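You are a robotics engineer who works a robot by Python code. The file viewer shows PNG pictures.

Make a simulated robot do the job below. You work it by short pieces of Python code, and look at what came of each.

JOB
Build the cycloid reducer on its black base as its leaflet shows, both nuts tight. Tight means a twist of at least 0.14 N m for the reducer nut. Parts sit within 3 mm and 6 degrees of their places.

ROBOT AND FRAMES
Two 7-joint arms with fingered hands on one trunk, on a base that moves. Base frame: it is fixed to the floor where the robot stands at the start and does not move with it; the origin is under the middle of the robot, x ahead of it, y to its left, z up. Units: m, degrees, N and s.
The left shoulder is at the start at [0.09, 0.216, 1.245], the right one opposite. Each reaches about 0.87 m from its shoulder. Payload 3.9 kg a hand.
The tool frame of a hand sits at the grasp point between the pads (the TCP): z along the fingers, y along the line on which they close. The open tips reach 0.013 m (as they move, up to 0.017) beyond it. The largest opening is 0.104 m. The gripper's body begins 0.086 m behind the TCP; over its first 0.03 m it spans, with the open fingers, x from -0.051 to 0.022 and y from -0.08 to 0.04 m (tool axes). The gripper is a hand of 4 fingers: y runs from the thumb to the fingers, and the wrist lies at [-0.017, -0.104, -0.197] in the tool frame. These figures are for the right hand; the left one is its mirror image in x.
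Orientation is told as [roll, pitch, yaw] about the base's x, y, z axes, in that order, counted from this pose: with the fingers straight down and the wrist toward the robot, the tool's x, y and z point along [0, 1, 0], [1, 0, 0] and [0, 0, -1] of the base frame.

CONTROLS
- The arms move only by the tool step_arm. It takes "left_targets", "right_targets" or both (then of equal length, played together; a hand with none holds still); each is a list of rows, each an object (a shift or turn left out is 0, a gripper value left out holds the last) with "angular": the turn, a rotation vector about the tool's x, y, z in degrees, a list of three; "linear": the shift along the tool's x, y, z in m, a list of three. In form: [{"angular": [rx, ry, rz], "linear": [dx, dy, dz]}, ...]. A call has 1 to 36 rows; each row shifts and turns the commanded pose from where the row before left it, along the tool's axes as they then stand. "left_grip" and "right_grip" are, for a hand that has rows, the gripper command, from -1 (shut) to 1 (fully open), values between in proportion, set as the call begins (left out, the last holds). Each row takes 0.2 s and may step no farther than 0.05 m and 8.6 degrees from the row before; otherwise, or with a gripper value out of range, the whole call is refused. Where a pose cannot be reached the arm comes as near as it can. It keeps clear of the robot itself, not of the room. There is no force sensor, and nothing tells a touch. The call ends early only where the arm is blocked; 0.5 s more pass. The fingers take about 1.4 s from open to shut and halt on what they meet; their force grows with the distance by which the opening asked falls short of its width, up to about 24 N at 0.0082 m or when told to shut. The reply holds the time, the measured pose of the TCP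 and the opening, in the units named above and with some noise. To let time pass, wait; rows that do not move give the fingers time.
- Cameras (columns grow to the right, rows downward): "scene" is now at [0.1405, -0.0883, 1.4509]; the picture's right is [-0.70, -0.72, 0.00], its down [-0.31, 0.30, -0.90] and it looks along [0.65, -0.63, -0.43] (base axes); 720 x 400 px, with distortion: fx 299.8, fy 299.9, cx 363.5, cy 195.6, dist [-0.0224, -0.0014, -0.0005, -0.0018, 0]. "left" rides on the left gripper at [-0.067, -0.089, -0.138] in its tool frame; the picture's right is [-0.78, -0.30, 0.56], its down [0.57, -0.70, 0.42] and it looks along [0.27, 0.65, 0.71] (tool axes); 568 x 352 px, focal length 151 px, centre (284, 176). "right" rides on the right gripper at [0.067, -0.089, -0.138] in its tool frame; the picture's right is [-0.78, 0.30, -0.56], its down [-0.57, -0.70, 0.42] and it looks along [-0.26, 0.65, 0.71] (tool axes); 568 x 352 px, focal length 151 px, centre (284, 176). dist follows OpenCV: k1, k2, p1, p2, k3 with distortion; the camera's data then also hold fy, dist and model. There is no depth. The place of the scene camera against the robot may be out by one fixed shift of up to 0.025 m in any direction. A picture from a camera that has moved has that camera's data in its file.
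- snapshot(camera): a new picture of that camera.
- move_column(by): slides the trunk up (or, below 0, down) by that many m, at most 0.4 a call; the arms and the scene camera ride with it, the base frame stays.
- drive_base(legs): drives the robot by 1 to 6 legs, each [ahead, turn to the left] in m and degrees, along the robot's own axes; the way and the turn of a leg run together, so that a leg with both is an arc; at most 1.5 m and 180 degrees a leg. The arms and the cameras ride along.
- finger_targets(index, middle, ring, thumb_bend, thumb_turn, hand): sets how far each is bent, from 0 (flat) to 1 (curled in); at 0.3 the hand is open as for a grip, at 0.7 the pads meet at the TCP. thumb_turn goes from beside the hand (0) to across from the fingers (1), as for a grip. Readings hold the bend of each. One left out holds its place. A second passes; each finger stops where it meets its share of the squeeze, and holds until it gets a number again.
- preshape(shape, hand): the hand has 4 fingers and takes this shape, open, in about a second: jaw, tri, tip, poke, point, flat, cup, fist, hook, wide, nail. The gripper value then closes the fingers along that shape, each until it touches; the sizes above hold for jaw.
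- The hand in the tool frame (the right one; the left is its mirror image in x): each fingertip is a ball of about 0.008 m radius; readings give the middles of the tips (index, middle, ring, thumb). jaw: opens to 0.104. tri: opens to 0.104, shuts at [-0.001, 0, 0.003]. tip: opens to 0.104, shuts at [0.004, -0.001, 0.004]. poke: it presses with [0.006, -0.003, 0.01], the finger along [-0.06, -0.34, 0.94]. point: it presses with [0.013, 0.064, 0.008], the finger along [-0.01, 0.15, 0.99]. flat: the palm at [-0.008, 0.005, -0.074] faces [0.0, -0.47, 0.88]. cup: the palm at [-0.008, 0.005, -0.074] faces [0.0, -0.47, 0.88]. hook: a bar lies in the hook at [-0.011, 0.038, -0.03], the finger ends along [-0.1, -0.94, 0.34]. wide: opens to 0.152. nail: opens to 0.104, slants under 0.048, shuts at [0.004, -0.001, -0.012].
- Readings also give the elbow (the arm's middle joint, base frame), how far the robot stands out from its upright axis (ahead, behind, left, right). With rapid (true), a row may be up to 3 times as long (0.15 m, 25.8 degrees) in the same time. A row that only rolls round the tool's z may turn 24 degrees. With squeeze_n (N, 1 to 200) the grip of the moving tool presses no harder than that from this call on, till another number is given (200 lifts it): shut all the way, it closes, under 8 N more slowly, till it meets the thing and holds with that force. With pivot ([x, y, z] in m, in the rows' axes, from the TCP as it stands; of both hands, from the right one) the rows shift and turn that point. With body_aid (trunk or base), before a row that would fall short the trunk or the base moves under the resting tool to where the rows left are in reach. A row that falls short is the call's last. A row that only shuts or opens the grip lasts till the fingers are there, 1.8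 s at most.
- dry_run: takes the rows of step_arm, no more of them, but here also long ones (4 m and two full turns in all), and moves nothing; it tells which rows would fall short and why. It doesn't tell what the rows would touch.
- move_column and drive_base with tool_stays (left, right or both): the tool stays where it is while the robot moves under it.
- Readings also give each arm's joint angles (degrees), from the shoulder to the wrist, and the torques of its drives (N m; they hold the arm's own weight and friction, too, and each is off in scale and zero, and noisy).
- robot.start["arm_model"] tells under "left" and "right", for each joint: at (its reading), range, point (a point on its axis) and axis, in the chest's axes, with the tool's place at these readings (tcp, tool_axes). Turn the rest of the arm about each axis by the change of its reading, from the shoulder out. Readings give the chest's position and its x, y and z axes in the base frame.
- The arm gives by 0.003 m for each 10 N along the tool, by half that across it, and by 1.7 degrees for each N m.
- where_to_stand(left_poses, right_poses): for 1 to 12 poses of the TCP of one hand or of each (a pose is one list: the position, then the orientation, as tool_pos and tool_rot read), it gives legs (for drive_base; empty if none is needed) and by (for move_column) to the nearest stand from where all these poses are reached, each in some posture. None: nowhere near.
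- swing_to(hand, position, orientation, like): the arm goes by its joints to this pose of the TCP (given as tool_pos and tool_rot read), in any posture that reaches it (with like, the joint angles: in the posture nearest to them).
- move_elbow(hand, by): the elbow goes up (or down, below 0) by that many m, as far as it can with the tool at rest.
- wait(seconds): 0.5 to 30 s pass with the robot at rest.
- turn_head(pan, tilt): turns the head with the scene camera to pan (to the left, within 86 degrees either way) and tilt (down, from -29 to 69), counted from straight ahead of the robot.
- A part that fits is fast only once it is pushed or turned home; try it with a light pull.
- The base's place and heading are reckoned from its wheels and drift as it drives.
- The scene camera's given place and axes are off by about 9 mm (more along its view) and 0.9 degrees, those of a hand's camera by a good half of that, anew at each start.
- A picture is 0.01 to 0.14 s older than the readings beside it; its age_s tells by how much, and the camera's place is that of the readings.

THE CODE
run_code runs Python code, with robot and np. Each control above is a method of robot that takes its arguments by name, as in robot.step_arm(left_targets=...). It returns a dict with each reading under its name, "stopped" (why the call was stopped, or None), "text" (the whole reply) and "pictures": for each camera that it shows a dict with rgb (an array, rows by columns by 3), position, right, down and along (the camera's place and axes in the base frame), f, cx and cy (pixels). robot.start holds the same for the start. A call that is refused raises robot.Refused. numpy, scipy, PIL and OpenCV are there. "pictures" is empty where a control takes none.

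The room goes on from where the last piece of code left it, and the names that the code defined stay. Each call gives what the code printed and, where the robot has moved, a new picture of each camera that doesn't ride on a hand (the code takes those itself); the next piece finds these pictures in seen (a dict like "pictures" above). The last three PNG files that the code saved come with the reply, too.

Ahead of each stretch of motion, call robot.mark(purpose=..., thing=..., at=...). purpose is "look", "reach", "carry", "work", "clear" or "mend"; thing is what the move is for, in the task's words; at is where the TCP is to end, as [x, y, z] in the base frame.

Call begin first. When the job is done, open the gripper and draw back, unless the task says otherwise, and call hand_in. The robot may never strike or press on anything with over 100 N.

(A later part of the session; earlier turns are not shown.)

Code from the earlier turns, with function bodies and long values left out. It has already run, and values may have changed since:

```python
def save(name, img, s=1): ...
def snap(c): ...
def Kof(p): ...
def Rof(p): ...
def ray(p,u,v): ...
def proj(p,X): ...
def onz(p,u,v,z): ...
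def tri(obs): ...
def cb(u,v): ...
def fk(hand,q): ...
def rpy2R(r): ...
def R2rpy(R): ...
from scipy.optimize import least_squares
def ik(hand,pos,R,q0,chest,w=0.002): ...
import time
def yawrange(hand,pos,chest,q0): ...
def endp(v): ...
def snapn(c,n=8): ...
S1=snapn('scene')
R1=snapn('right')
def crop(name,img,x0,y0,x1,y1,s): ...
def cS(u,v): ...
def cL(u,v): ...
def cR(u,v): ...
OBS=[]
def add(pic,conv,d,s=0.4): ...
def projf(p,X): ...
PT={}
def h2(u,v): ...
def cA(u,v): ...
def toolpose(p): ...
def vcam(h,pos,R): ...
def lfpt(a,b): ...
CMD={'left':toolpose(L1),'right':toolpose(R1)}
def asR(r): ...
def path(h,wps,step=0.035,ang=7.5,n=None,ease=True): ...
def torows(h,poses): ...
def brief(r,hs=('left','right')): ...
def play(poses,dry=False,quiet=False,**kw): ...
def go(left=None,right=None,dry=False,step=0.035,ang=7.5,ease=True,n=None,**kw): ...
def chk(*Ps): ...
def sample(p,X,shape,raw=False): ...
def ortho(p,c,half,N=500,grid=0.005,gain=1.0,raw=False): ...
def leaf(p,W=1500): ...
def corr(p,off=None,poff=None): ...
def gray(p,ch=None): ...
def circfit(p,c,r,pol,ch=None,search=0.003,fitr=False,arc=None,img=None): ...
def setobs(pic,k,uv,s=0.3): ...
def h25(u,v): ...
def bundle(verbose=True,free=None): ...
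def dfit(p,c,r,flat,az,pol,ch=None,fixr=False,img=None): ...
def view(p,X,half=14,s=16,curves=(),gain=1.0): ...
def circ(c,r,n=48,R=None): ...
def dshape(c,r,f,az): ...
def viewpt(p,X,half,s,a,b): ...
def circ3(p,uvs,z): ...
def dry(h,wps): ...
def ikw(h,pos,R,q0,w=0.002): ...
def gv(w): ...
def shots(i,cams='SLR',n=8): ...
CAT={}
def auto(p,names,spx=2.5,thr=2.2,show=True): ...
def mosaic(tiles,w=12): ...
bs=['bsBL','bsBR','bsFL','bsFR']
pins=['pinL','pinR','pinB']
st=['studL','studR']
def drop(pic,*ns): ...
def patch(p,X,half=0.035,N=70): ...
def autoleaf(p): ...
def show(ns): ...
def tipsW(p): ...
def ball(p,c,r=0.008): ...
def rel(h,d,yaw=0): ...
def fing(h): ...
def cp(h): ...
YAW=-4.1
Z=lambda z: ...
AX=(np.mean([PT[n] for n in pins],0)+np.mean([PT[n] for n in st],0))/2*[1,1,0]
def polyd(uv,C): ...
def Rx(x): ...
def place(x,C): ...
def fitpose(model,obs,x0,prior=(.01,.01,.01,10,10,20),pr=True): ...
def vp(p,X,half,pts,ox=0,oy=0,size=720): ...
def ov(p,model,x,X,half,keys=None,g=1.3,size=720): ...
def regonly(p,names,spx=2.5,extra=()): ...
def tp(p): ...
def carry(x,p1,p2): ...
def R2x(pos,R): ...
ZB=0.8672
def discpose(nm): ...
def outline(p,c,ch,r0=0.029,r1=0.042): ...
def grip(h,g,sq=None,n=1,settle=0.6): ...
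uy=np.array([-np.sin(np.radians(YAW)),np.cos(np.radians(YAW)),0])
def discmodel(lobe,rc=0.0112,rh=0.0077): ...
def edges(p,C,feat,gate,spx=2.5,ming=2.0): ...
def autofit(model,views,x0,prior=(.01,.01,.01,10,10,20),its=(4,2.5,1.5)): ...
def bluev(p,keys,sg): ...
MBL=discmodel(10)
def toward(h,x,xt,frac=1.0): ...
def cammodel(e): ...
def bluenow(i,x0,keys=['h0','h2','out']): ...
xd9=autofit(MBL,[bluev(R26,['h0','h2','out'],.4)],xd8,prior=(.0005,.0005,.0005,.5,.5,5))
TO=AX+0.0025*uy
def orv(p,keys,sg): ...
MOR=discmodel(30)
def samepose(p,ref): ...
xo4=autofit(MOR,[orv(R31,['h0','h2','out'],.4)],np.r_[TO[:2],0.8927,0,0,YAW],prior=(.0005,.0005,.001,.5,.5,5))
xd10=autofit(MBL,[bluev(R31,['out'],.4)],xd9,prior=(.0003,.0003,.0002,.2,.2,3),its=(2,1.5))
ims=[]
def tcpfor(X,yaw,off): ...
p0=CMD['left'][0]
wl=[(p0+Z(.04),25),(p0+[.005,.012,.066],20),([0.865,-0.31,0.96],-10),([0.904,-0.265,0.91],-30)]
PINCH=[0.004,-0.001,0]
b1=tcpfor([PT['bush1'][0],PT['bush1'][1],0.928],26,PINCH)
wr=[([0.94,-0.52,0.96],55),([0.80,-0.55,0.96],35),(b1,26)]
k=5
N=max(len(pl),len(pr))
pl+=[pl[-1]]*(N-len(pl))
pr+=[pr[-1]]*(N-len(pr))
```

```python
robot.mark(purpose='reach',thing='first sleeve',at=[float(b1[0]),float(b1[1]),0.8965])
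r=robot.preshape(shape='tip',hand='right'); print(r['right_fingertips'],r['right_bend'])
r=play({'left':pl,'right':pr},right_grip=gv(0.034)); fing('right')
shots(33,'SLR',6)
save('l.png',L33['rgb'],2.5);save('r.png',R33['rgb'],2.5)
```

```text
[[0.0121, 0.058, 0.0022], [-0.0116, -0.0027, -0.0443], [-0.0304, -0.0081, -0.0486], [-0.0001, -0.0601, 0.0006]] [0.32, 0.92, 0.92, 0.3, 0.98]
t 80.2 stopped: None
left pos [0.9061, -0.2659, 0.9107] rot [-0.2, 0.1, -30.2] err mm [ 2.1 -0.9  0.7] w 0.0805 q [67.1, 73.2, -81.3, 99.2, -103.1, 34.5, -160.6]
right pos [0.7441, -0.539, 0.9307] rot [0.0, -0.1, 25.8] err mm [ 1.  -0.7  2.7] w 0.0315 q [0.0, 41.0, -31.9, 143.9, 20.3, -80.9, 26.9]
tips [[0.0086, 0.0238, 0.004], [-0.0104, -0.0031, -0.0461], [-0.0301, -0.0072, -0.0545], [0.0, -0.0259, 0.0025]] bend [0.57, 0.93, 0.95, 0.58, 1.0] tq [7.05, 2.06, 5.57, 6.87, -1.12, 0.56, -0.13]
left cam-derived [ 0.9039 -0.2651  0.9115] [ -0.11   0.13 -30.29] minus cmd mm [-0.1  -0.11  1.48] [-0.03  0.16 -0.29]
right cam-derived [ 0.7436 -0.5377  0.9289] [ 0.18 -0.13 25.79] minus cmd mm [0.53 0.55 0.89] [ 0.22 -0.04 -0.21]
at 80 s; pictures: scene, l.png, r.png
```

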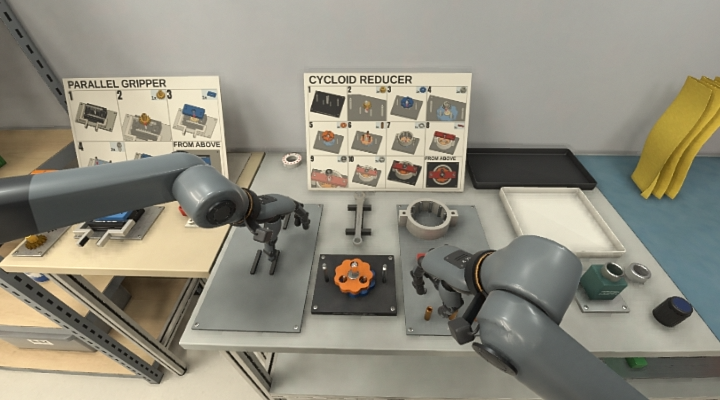

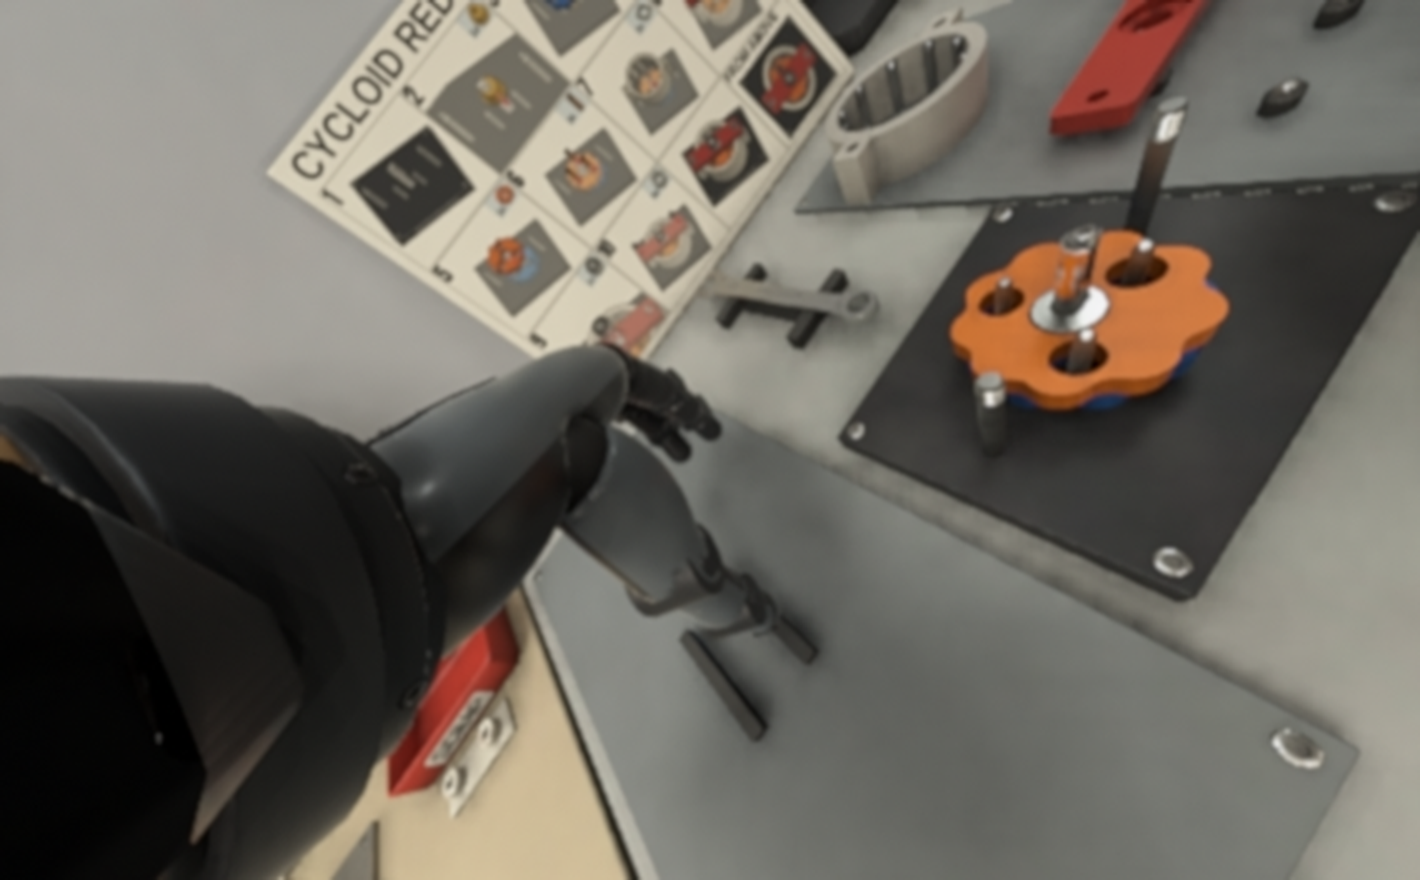

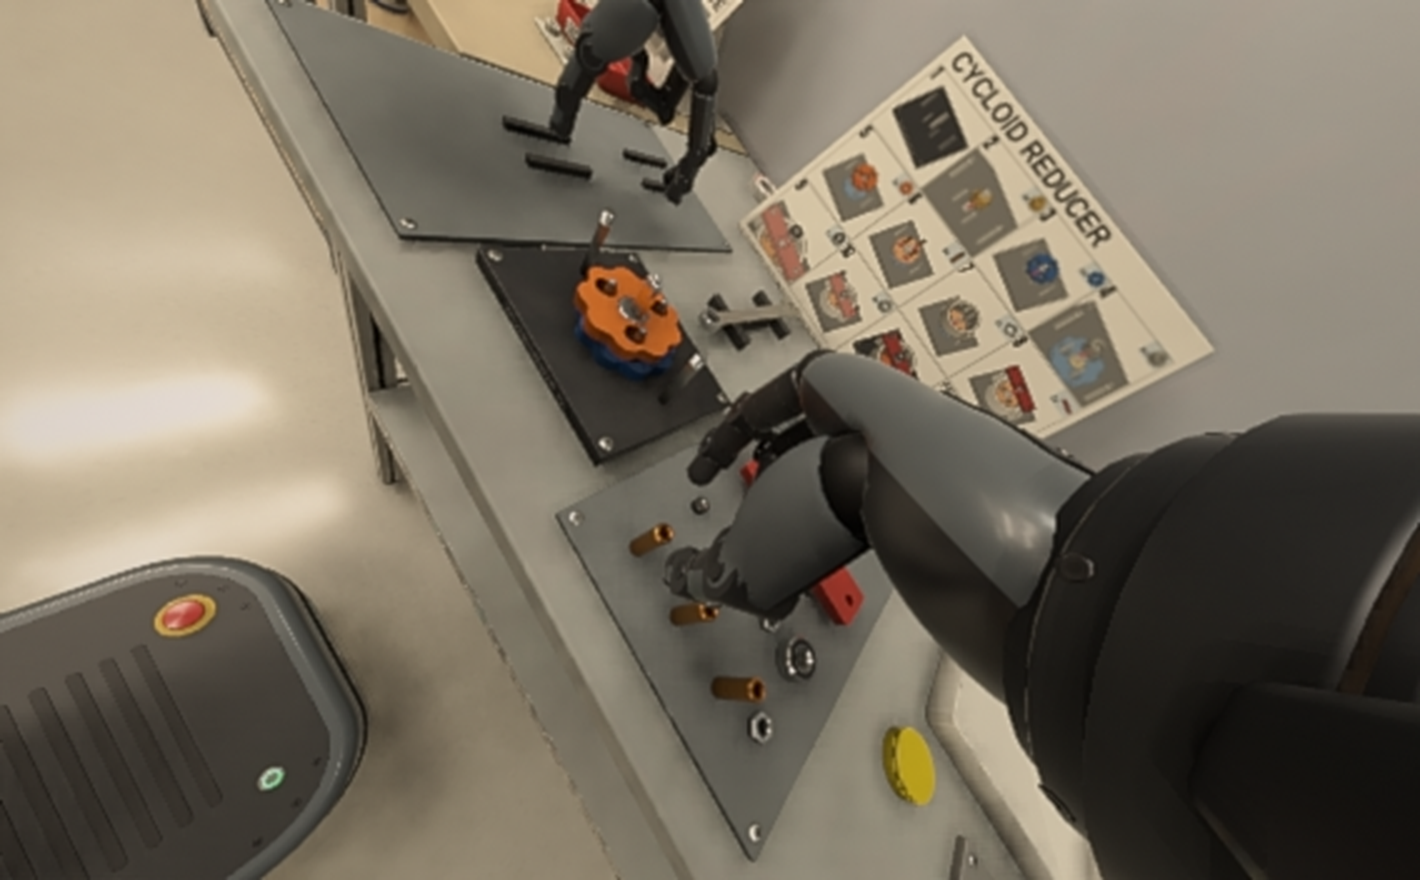

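```python
for n in ('bush1','bush2','bush3'): CAT[n]=(0.0033,-1,(1,.5,0),0.35)
T=auto(L33,bs+['mLFR','pinL','pinR','pinB','barL','ringL','ringR'],2.5)+auto(R33,['bsFL','bsFR','mLFR','mRFL','mRFR','barR','bush1','bush2','bush3'],2.5)
T+=auto(L7,['bush1','bush2','bush3'],2)+auto(L28,['bush1'],2)+auto(R1,['bush1','bush2','bush3'],1.2)
print(autoleaf(L33),autoleaf(R33)); save('c.png',mosaic(T))
add('R33',h25,{'cRFL':(556,515),'cRFR':(753,859),'cLBR':(731,250),'lfTL':(964,35),'lfTR':(1216,351)},0.6)
keep={'S1','S2','L1','R1','L2','R2','L3','R3','L7','R7','L12','L14','L19','L26','L28','L33','R33','L8','R17'}
OBSALL=list(OBS); OBS[:]=[o for o in OBS if o[0] in keep]
t=time.time(); bundle(); print(time.time()-t)
show(bs+pins+st+['cLBR','bush1','bush2','bush3'])
AXn=(np.mean([PT[n] for n in pins],0)+np.mean([PT[n] for n in st],0))/2*[1,1,0]; print('AX',AX,AXn)
TW=tipsW(R33)
save('a.png',view(R33,PT['bush1']+Z(.012),40,10,[np.vstack([ball(R33,t+Z(-.004)) for t in TW[[0,3]]]),np.vstack([circ([t[0],t[1],.8955],.007) for t in TW[[0,3]]]),circ(PT['bush1'],.005)],1.3))
```

```text
5 8
scene [ 3.9 14.2 11.7] [ 0.62  0.23 -1.12] sd [1.2 2.4 2. ] [0.1  0.1  0.07]
left [-0.1  4.4 -3.7] [-0.03  0.22  0.28] sd [1.6 1.3 2.1] [0.06 0.08 0.07]
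right [ 1.7  1.3 -0.5] [ 0.03 -0.08  0.  ] sd [1.6 1.3 2.1] [0.07 0.06 0.06]
L12 rms 0.1 [-0.2 -0.2 -0.3] [ 0.01 -0.01  0.01] []
L14 rms 0.25 [-0.3  0.3 -0.2] [ 0.02 -0.02 -0.03] []
R17 rms 0.08 [-0.3 -0.3  0.1] [ 0.03 -0.   -0.02] []
L19 rms 0.21 [0.3 0.5 0.3] [-0.02  0.03 -0.01] []
L26 rms 0.11 [0.1 0.4 0.1] [ 0.    0.02 -0.01] []
L28 rms 0.16 [ 0.1 -0.7 -0.2] [-0.   -0.03  0.02] []
L33 rms 0.15 [ 0.2  0.4 -0.3] [0.02 0.02 0.01] []
R33 rms 0.29 [ 0.1 -0.2  0.7] [-0.04 -0.06 -0.  ] []
2.1590750217437744
bsBL [ 0.8804 -0.3375  0.8684]; bsBR [ 0.8699 -0.4811  0.8684]; bsFL [ 0.7669 -0.3294  0.8685]; bsFR [ 0.7563 -0.4732  0.8685]; pinL [ 0.8087 -0.3851  0.9015]; pinR [ 0.8059 -0.4239  0.9014]; pinB [ 0.8411 -0.4068  0.9013]; studL [ 0.8229 -0.3486  0.9228]; studR [ 0.8146 -0.4626  0.9228]; cLBR [ 1.0532 -0.3265  0.859 ]; bush1 [ 0.7392 -0.5349  0.8951]; bush2 [ 0.736  -0.5801  0.895 ]; bush3 [ 0.7327 -0.6245  0.8951]
AX [ 0.81956    -0.40535581  0.        ] [ 0.81866023 -0.40542162  0.        ]
at 80 s; pictures: c.png, a.png
```

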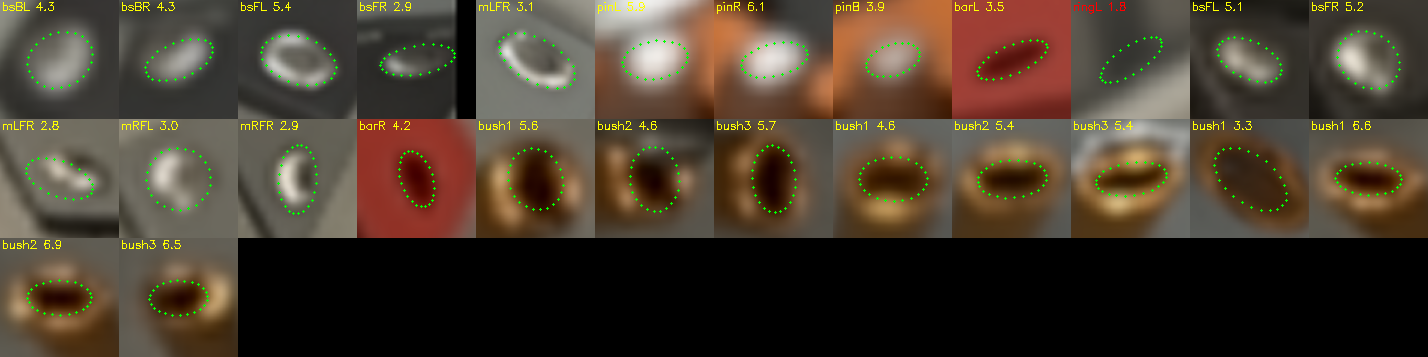

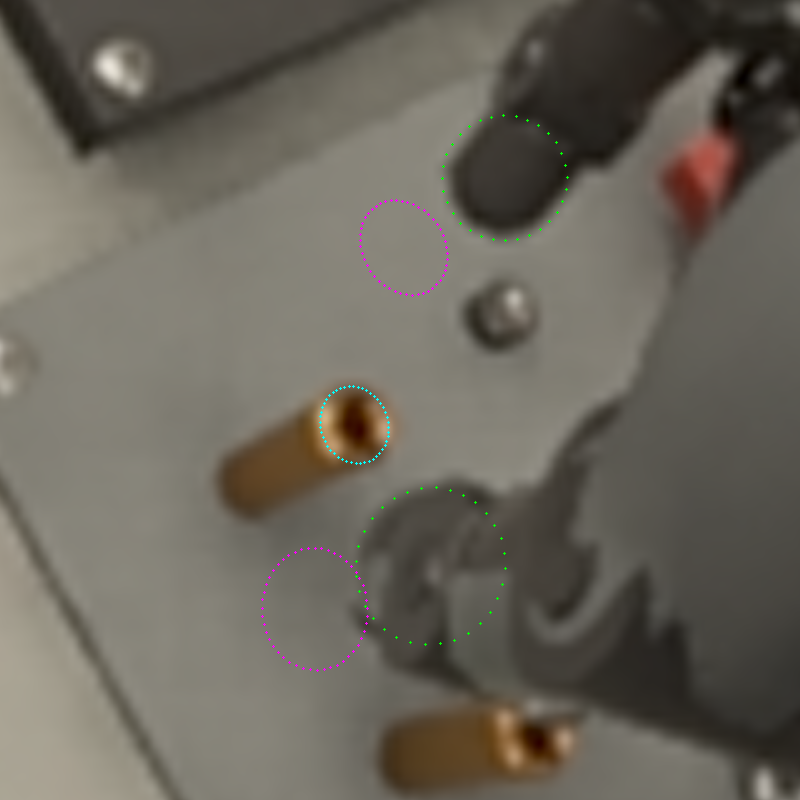

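```python
AX=AXn; TB=AX-0.0025*uy; TO=AX+0.0025*uy
p0=CMD['right'][0]
r=go(right=[([p0[0]-.0005,p0[1]+.0003,0.8965],26)],step=0.012,quiet=True)
grip('right',-1,6)
shots(34,'R',6); regonly(R34,['bsFL','bsFR','mLFR','mRFL','mRFR','barR','bush2','bush3'])
save('a.png',view(R34,PT['bush1']-Z(.01),36,11,[circ(PT['bush1'],.005),circ(PT['bush1']-Z(.036),.005)],1.3))
p0=CMD['right'][0]; tL=tcpfor([PT['pinL'][0],PT['pinL'][1],0.947],30,PINCH)
w=[(p0+Z(.022),26),(p0+[.02,.02,.06],27),(tL+[-.02,-.03,.025],29),(tL,30)]
go(right=w,dry=True,step=0.025)
```

```text
t 83.7 stopped: None
right pos [0.743, -0.538, 0.8991] rot [-0.1, 0.0, 25.9] err mm [ 0.4 -0.   2.6] w 0.0047 q [-2.8, 41.0, -34.4, 140.7, 16.8, -75.6, 26.0]
tips [[0.0068, 0.0095, 0.0043], [-0.0109, -0.0026, -0.053], [-0.0298, -0.0062, -0.0598], [0.0, -0.0136, 0.0037]] bend [0.68, 0.98, 0.99, 0.67, 1.0] tq [6.77, 1.61, 5.57, 7.49, -1.14, 0.66, -0.07]
right cam-derived [ 0.7413 -0.5388  0.8964] [1.000e-02 3.000e-02 2.588e+01] minus cmd mm [-1.29 -0.84 -0.15] [-0.01  0.03 -0.12]
R34 7 rms 0.45 [1.39 0.76 1.08] [('mLFR', [1.3, -0.4])]
11 rows; every row is in reach
right fingertips at the last pose, as now bent (base frame): [[0.817, -0.377, 0.946], [0.815, -0.399, 1.003], [0.822, -0.417, 1.01], [0.801, -0.394, 0.947]]
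at 84 s; pictures: scene, a.png
```

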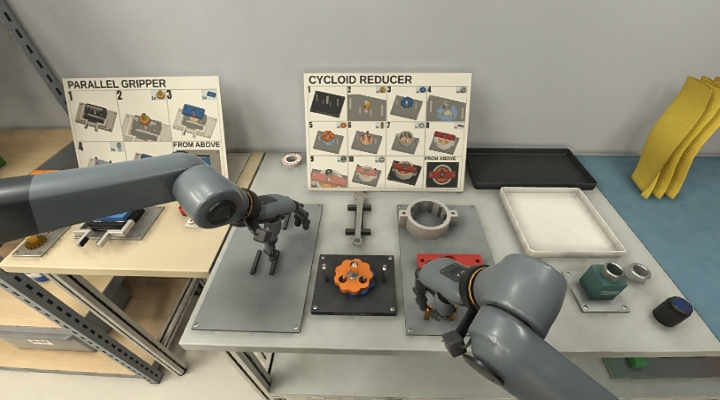

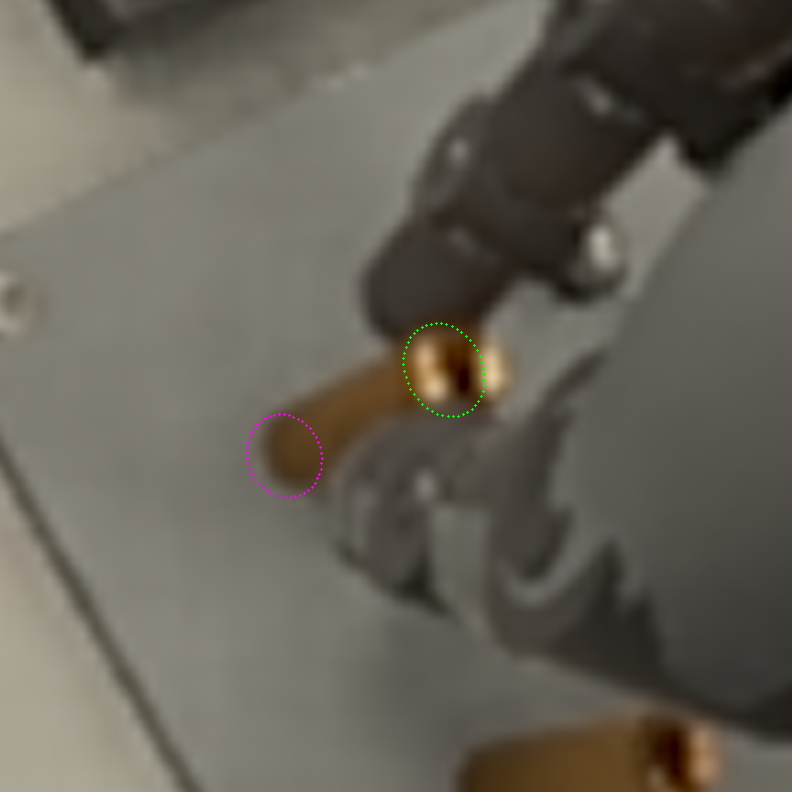

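```python
robot.mark(purpose='carry',thing='first sleeve',at=[float(tL[0]),float(tL[1]),0.915])
r=go(right=w,step=0.025); fing('right')
shots(35,'SLR',6)
regonly(L35,bs+['mLFR','barL']); regonly(R35,['bsFL','bsFR','bsBL','mLFR','mRFL','bush2','bush3','pinR'])
save('l.png',L35['rgb'],2.5);save('r.png',R35['rgb'],2.5)
```

```text
t 86.3 stopped: None
right pos [0.8133, -0.3883, 0.9497] rot [0.2, 0.0, 29.8] err mm [ 1.7 -0.2  2.7] w 0.0059 q [28.0, 22.4, -48.3, 122.2, 17.8, -87.1, 35.4]
tips [[0.0068, 0.0095, 0.0043], [-0.0111, -0.0019, -0.057], [-0.0299, -0.0038, -0.0646], [-0.0012, -0.0119, 0.0028]] bend [0.69, 1.0, 1.0, 0.67, 1.0] tq [11.41, -2.0, 6.9, 6.94, -1.25, 0.66, -0.09]
left cam-derived [ 0.9045 -0.2641  0.9101] [ -0.16   0.06 -30.26] minus cmd mm [0.47 0.85 0.12] [-0.11  0.13 -0.26]
right cam-derived [ 0.8118 -0.3883  0.9473] [9.000e-02 2.000e-02 2.982e+01] minus cmd mm [ 0.26 -0.25  0.26] [ 0.07  0.06 -0.18]
L35 3 rms 0.16 [-0.11 -0.34  0.18] []
R35 5 rms 0.22 [ 0.16 -0.04  0.13] []
at 86 s; pictures: scene, l.png, r.png
```

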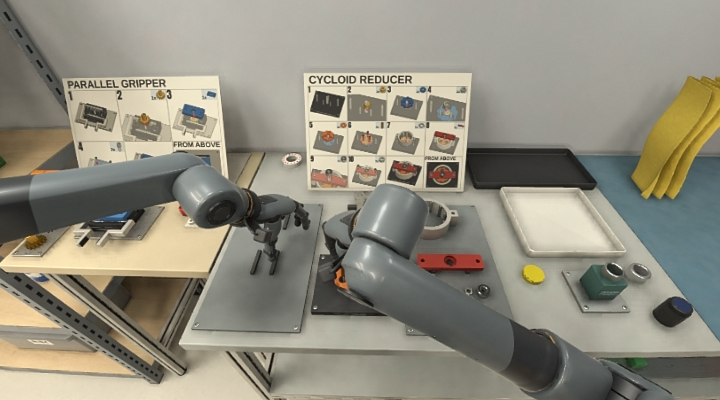

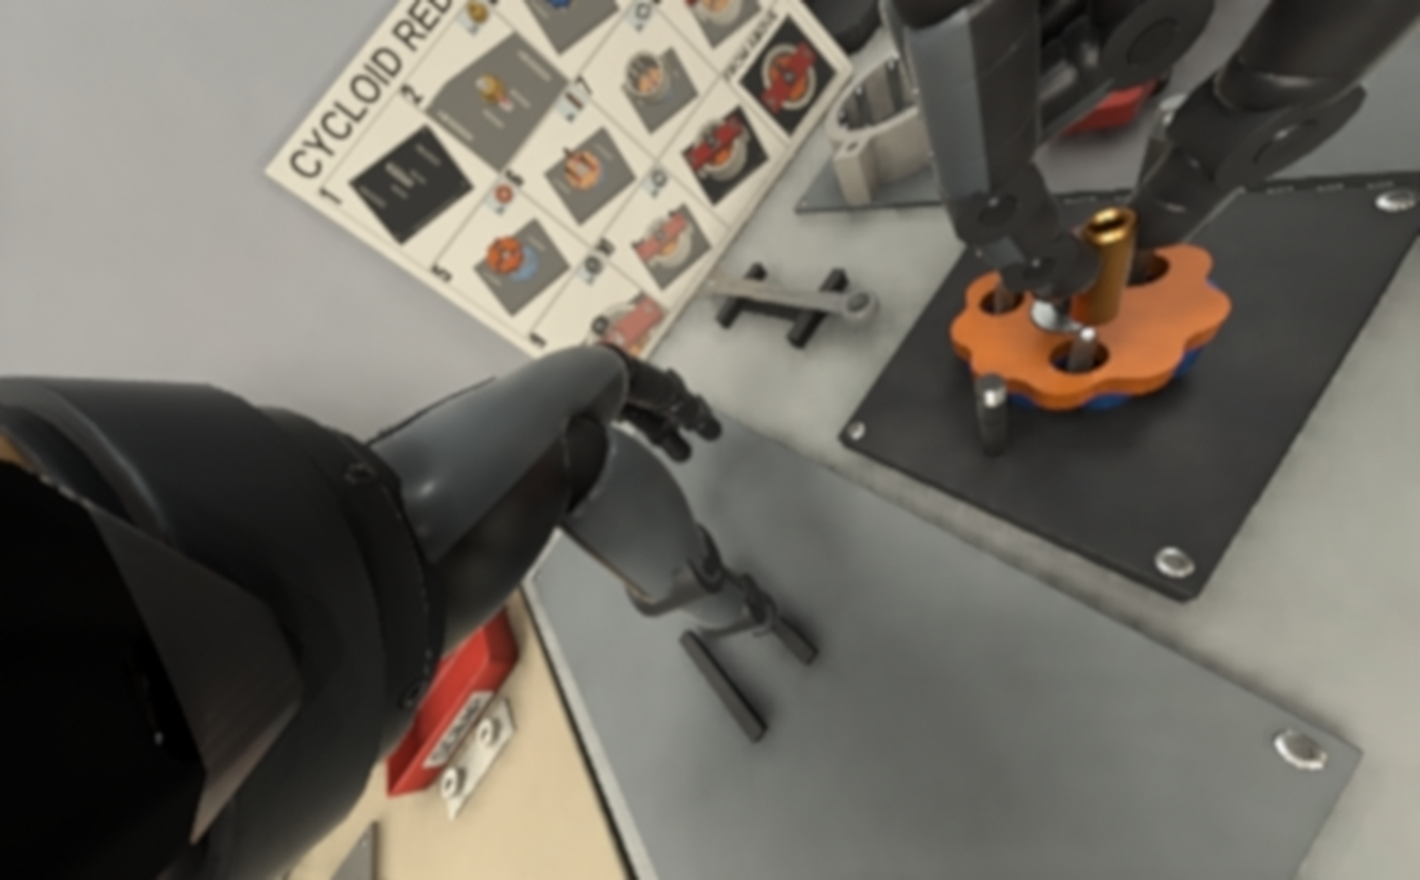

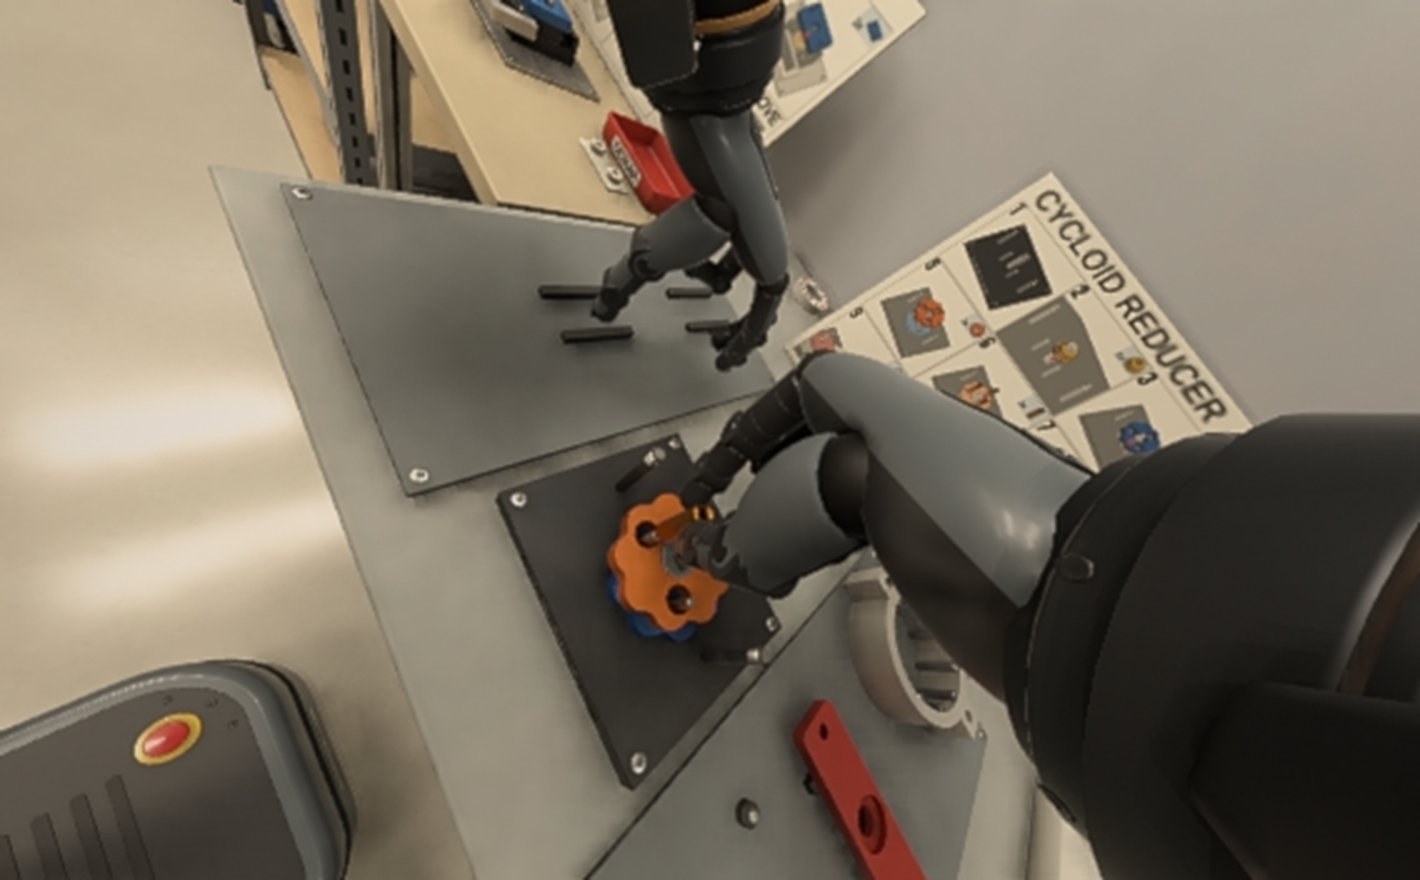

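```python
from scipy.spatial import ConvexHull
def fitpose(model,obs,x0,prior=(.01,.01,.01,10,10,20),pr=True):
    x0=np.array(x0,float); Q=[(corr(p),k,np.array(uv,float),s) for p,k,uv,s in obs]; sc=np.array([.001]*3+[1]*3)
    def res(y):
        x=x0+y*sc; out=[]
        for q,k,uv,s in Q:
            C=projf(q,place(x,model[k]))
            if k.startswith('hull'): C=C[ConvexHull(C).vertices]
            out.append((polyd(uv,C) if len(C)>1 else (uv-C).ravel())/s)
        return np.concatenate(out+[(x-x0)/prior])
    s=least_squares(res,np.zeros(6),loss='soft_l1',f_scale=1.5); x=x0+s.x*sc; sd=np.sqrt(np.diag(np.linalg.inv(s.jac.T@s.jac)))
    if pr: print('pose',x[:3].round(4),'tilt x,y',x[3:5].round(1),'yaw',x[5].round(1),'sd',sd.round(2),'rms',np.sqrt(np.mean(s.fun**2)).round(2))
    return x
SL={'top':circ([0,0,.036],.005,24),'bot':circ([0,0,0],.005,24),'c':np.array([[0,0,.036]])}; SL['hull']=np.r_[SL['top'],SL['bot']]
def slview(Lp,Rp,pin,x=None,zc=.918):
    X=np.r_[PT[pin][:2],zc]; cv=[circ(PT[pin],.0018,12)]+([] if x is None else [place(x,SL['top']),place(x,SL['bot'])])
    save('a.png',np.hstack([view(Lp,X,40,9,cv,1.4),view(Rp,X,24,15,cv,1.4)])); return X
X=slview(L35,R35,'pinL')
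```

```text
at 86 s; pictures: a.png
```

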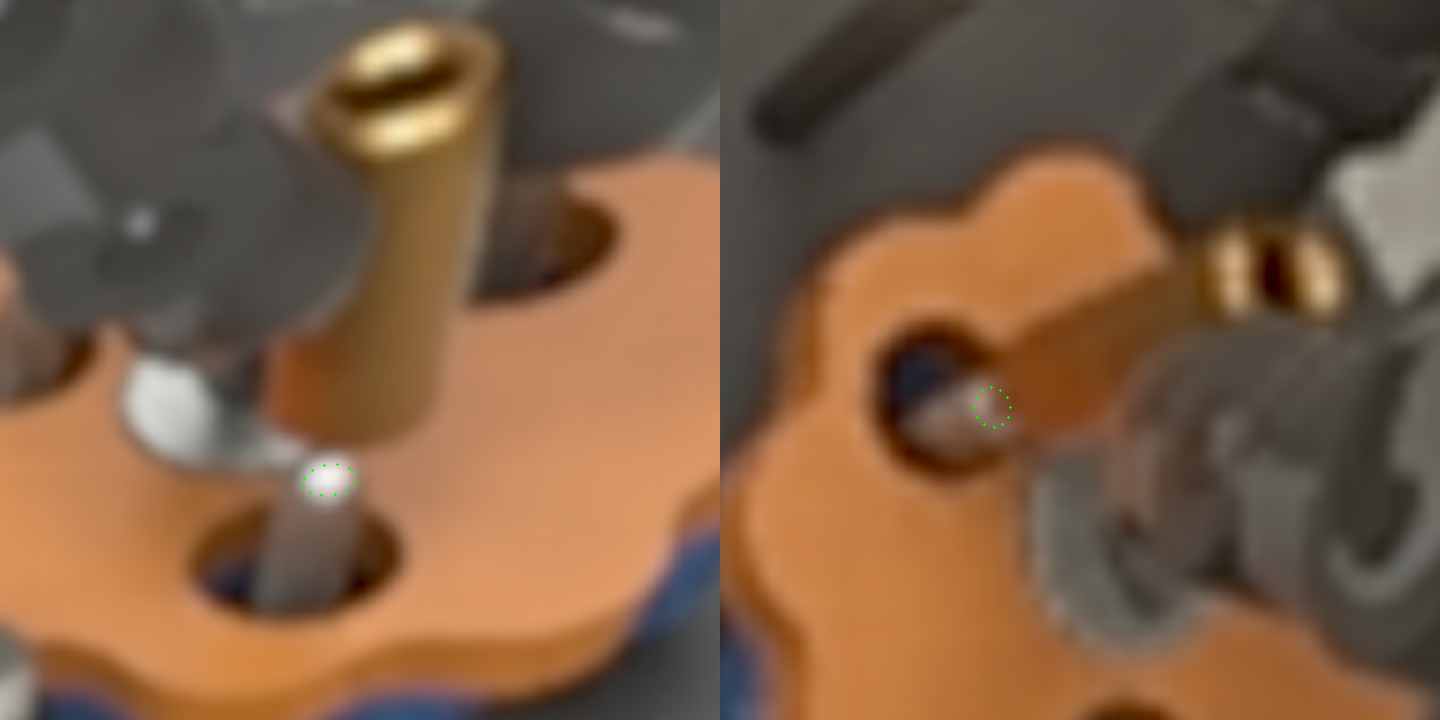

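```python
def slfit(Lp,Rp,X,pin,lh,lc,rh,rc,x0=None):
    if x0 is None:
        a,A=tp(Rp); x0=np.r_[(a+A@PINCH)[:2],a[2]-0.0385,0,0,0]
    ob=[(Lp,'hull',vp(Lp,X,40,lh),.5),(Rp,'hull',vp(Rp,X,24,rh,720),.4)]
    if lc: ob.append((Lp,'c',vp(Lp,X,40,[lc]),.6))
    if rc: ob.append((Rp,'c',vp(Rp,X,24,[rc],720),.4))
    x=fitpose(SL,ob,x0,prior=(.004,.004,.001,5,5,1)); print('foot off mm',((x[:3]-PT[pin])*1000).round(1)); slview(Lp,Rp,pin,x,X[2]); return x
x35=slfit(L35,R35,X,'pinL',[(505,70),(487,200),(462,310),(440,400),(410,438),(350,450),(290,438),(266,400),(268,355),(315,105),(350,45),(420,20),(490,35)],(405,88),[(1005,335),(1080,297),(1170,260),(1050,438),(1115,412),(1352,280)],(1275,275))
```

```text
pose [ 0.8083 -0.3855  0.9103] tilt x,y [1.6 3.1] yaw -0.1 sd [0.25 0.33 0.37 0.9  0.51 1.  ] rms 1.55
foot off mm [-0.4 -0.4  8.8]
at 86 s; pictures: a.png
```

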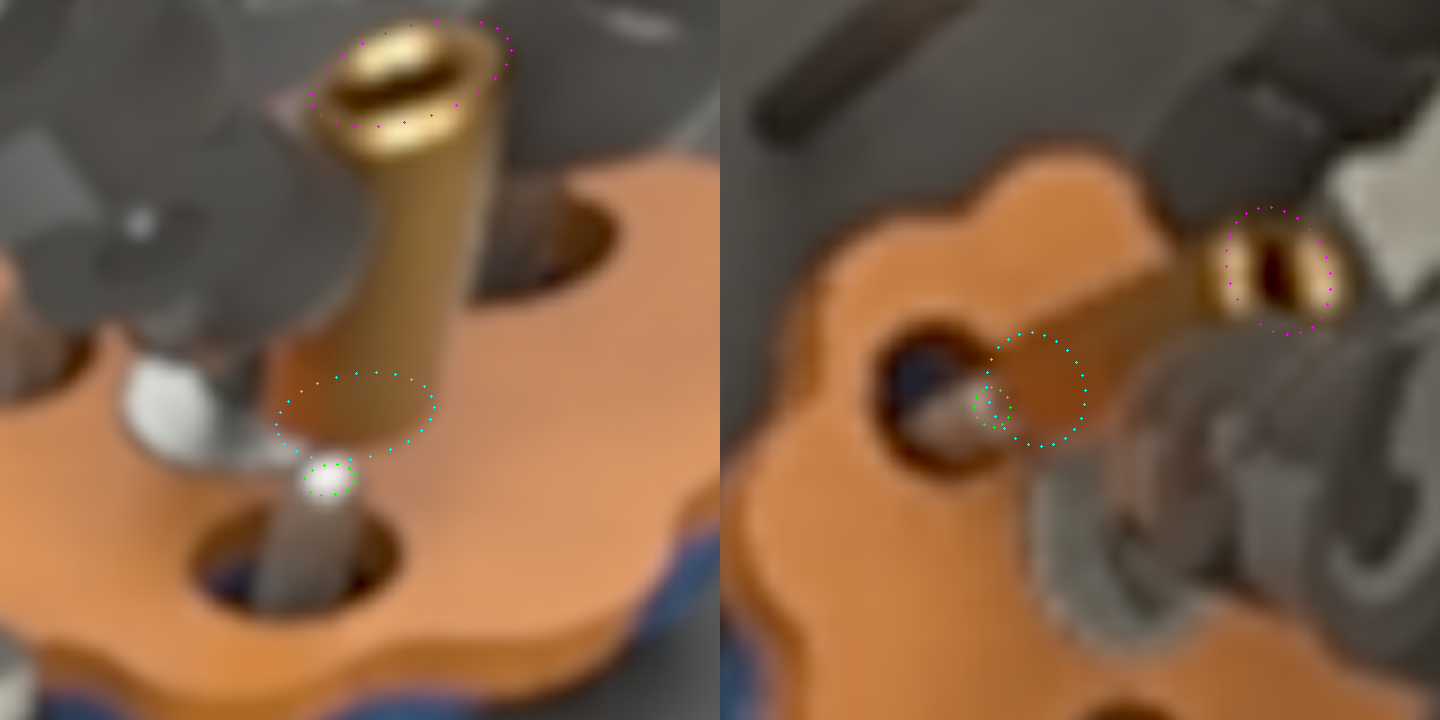

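```python
SL={'top':circ([0,0,.0345],.0044,24),'bot':circ([0,0,0],.0044,24),'c':np.array([[0,0,.0342]])}; SL['hull']=np.r_[SL['top'],SL['bot'],circ([0,0,.0008],.0051,24),circ([0,0,.0337],.0051,24)]
x35=slfit(L35,R35,X,'pinL',[(505,70),(487,200),(462,310),(440,400),(410,438),(350,450),(290,438),(266,400),(268,355),(315,105),(350,45),(420,20),(490,35)],(405,88),[(1005,335),(1080,297),(1170,260),(1050,438),(1115,412),(1352,280)],(1275,275),x35)
pn=PT['pinL']
r=go(right=[toward('right',x35,np.r_[pn[:2],0.904,0,0,0]),toward('right',x35,np.r_[pn[:2],0.896,0,0,0])],n=6,ease=False); fing('right')
shots(36,'LR',4); samepose(L36,L35); regonly(R36,['bsFL','bsFR','bsBL','bsBR','mLFR','mLFL','barL','pinR'])
x36=carry(x35,R35,R36); print(x36.round(4),((x36[:3]-pn)*1000).round(1)); X=slview(L36,R36,'pinL',x36,.908)
```

```text
pose [ 0.8082 -0.3848  0.9116] tilt x,y [4.1 3.7] yaw -0.2 sd [0.24 0.28 0.31 0.82 0.56 1.  ] rms 1.44
foot off mm [-0.5  0.3 10.1]
t 87.9 stopped: None
right pos [0.8106, -0.3848, 0.9348] rot [-5.3, -1.2, 30.4] err mm [0.8 1.  3.1] w 0.0059 q [28.4, 22.8, -53.2, 121.0, 11.5, -86.1, 36.0]
tips [[0.0068, 0.0095, 0.0043], [-0.0111, -0.0019, -0.057], [-0.0299, -0.0038, -0.0646], [-0.0012, -0.0119, 0.0028]] bend [0.69, 1.0, 1.0, 0.67, 1.0] tq [11.06, -3.39, 6.63, 6.61, -1.31, 0.61, -0.05]
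left cam-derived [ 0.9043 -0.2643  0.9103] [ -0.15   0.06 -30.26] minus cmd mm [0.29 0.67 0.33] [-0.1   0.13 -0.26]
right cam-derived [ 0.811  -0.3871  0.9332] [-5.28 -1.27 30.39] minus cmd mm [ 1.21 -1.24  1.52] [ 0.16 -0.03  0.16]
R36 8 rms 0.3 [-0.28  1.65  0.09] []
[ 0.8093 -0.3843  0.8971  0.0947 -0.0672  0.347 ] [ 0.5  0.8 -4.3]
at 88 s; pictures: scene, a.png
```

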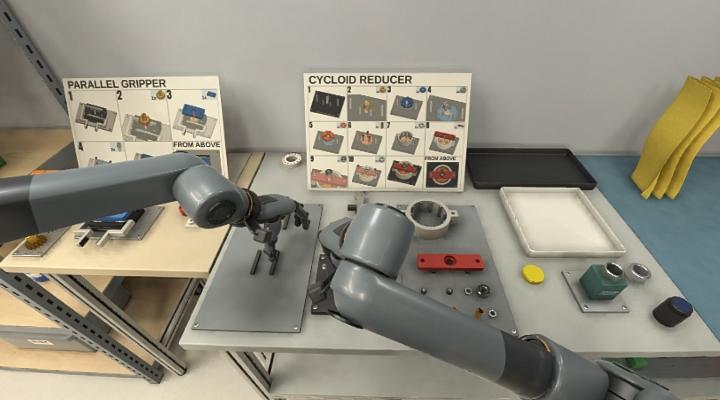

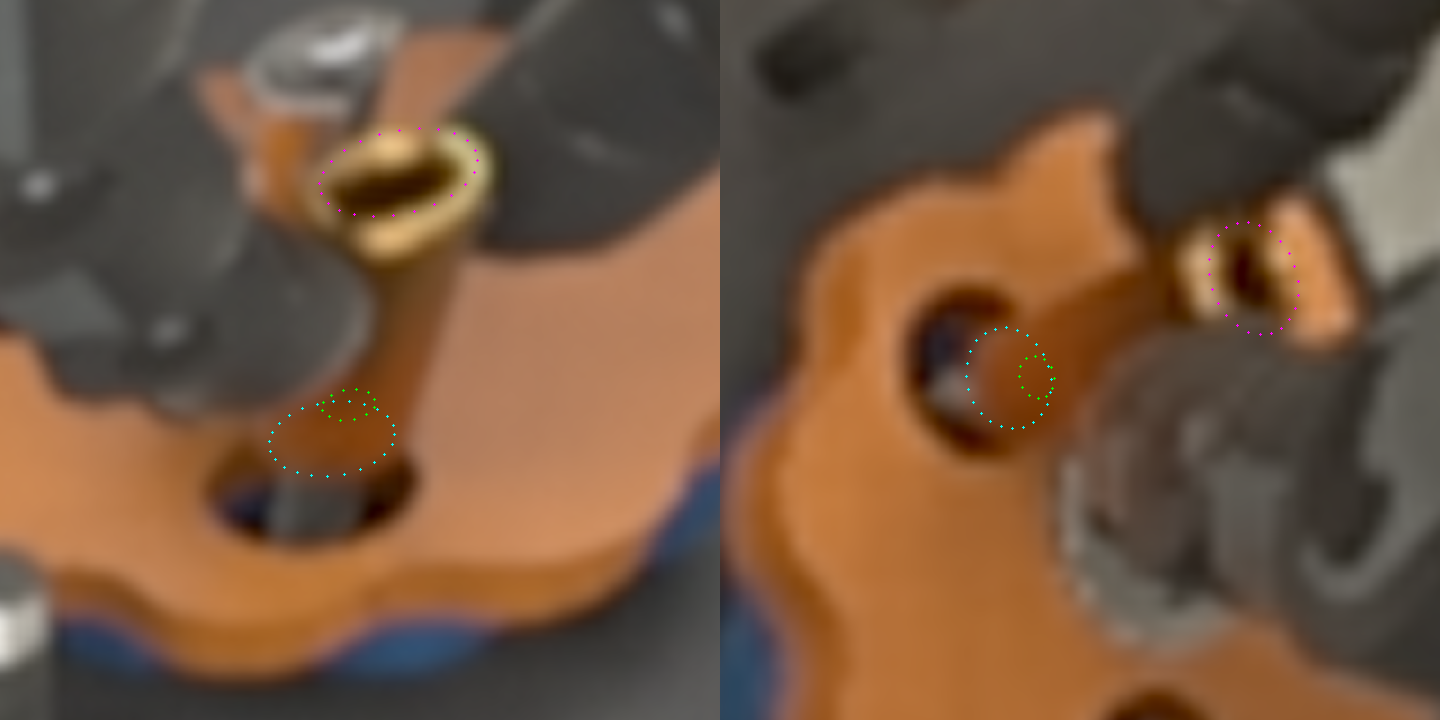

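```python
r=go(right=[rel('right',[-0.0003,-0.0005,-0.020])],n=6); fing('right')
shots(37,'LR',4); samepose(L37,L35); regonly(R37,['bsFL','bsFR','bsBL','bsBR','mLFR','mLFL','barL','pinR'])
x37=carry(x35,R35,R37); print(x37.round(4),((x37[:3]-pn)*1000).round(1)); X=slview(L37,R37,'pinL',x37,.9)
```

```text
t 89.4 stopped: None
right pos [0.8112, -0.3866, 0.9142] rot [-5.3, -1.2, 30.4] err mm [ 1.7 -0.3  2.5] w 0.0059 q [26.7, 23.4, -54.4, 119.6, 9.9, -83.1, 36.2]
tips [[0.0071, 0.0089, 0.0033], [-0.0111, -0.0019, -0.057], [-0.0299, -0.0038, -0.0646], [-0.0012, -0.0119, 0.0028]] bend [0.69, 1.0, 1.0, 0.67, 1.0] tq [10.81, -2.64, 6.43, 6.95, -1.17, 0.62, -0.09]
left cam-derived [ 0.9044 -0.2643  0.9102] [ -0.16   0.06 -30.26] minus cmd mm [0.37 0.68 0.22] [-0.1   0.13 -0.26]
right cam-derived [ 0.8101 -0.3868  0.9135] [-5.27 -1.25 30.48] minus cmd mm [ 0.61 -0.43  1.78] [ 0.16 -0.01  0.26]
R37 8 rms 1.34 [ 0.25  1.04 -0.77] [('bsBL', [2.5, -2.7]), ('mLFL', [3.7, 0.7])]
[ 0.8089 -0.385   0.8766  0.0576 -0.0774  0.3299] [  0.2   0.1 -24.9]
at 89 s; pictures: scene, a.png
```

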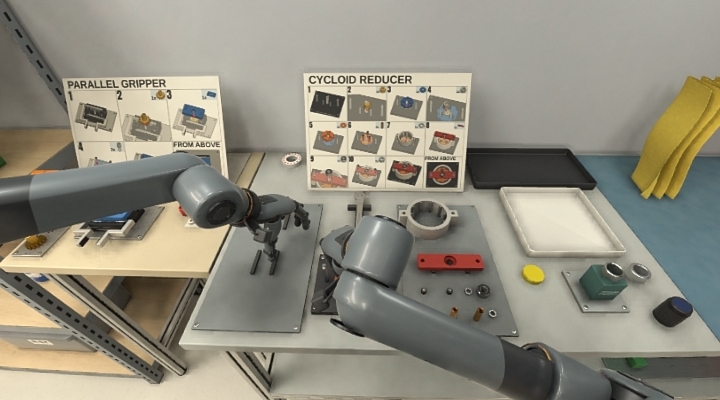

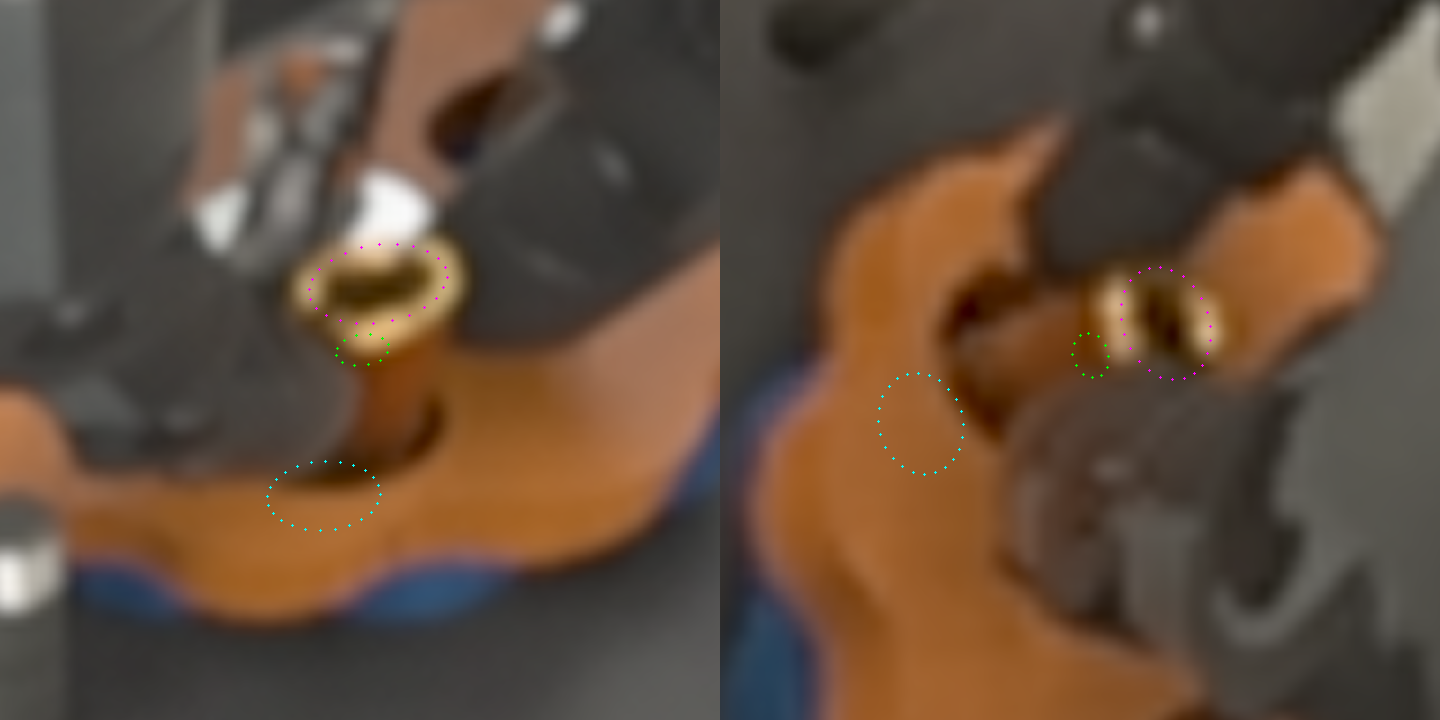

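```python
robot.mark(purpose='clear',thing='first sleeve',at=[0.81,-0.386,0.96])
grip('right',gv(0.024),settle=0)
shots(38,'LR',4); samepose(L38,L35); samepose(R38,R37)
X=slview(L38,R38,'pinL',np.r_[pn[:2],ZB,0,0,0],.9)
p0=CMD['right'][0]
Y2=60
b2=tcpfor([PT['bush2'][0],PT['bush2'][1],0.922],Y2,PINCH)
w2=[(p0+Z(.04),None),([0.795,-0.43,0.965],36),([0.755,-0.55,0.95],54),(b2,Y2)]
go(right=w2,dry=True,step=0.03)
tB=tcpfor([PT['pinB'][0],PT['pinB'][1],0.947],72,PINCH)
dry('right',[(p0+Z(.04),30),(b2,Y2),(b2-Z(.026),Y2),(b2+[.02,.02,.035],Y2),(tB+[-.02,-.03,.03],70),(tB,72),(tB-Z(.035),72)])
```

```text
t 91.0 stopped: None
right pos [0.8112, -0.3863, 0.9146] rot [-5.3, -1.2, 30.4] err mm [1.7 0.  2.9] w 0.0223 q [26.7, 23.4, -54.4, 119.6, 9.9, -83.1, 36.2]
tips [[0.0078, 0.019, 0.0054], [-0.0108, -0.0047, -0.0462], [-0.0294, -0.0074, -0.0537], [-0.0002, -0.0199, 0.0031]] bend [0.61, 0.93, 0.95, 0.61, 1.0] tq [11.21, -2.64, 6.87, 6.98, -1.26, 0.48, -0.12]
left cam-derived [ 0.9043 -0.2642  0.9102] [ -0.16   0.05 -30.25] minus cmd mm [0.28 0.77 0.23] [-0.11  0.13 -0.25]
right cam-derived [ 0.8101 -0.3866  0.9139] [-5.27 -1.3  30.5 ] minus cmd mm [ 0.6  -0.24  2.15] [ 0.19 -0.05  0.27]
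11 rows; every row is in reach
right fingertips at the last pose, as now bent (base frame): [[0.743, -0.56, 0.92], [0.748, -0.59, 0.971], [0.763, -0.602, 0.979], [0.731, -0.598, 0.922]]
every row is in reach
right fingertips at the last pose, as now bent (base frame): [[0.844, -0.386, 0.91], [0.855, -0.414, 0.961], [0.872, -0.423, 0.969], [0.84, -0.426, 0.912]]
at 91 s; pictures: scene, a.png
```

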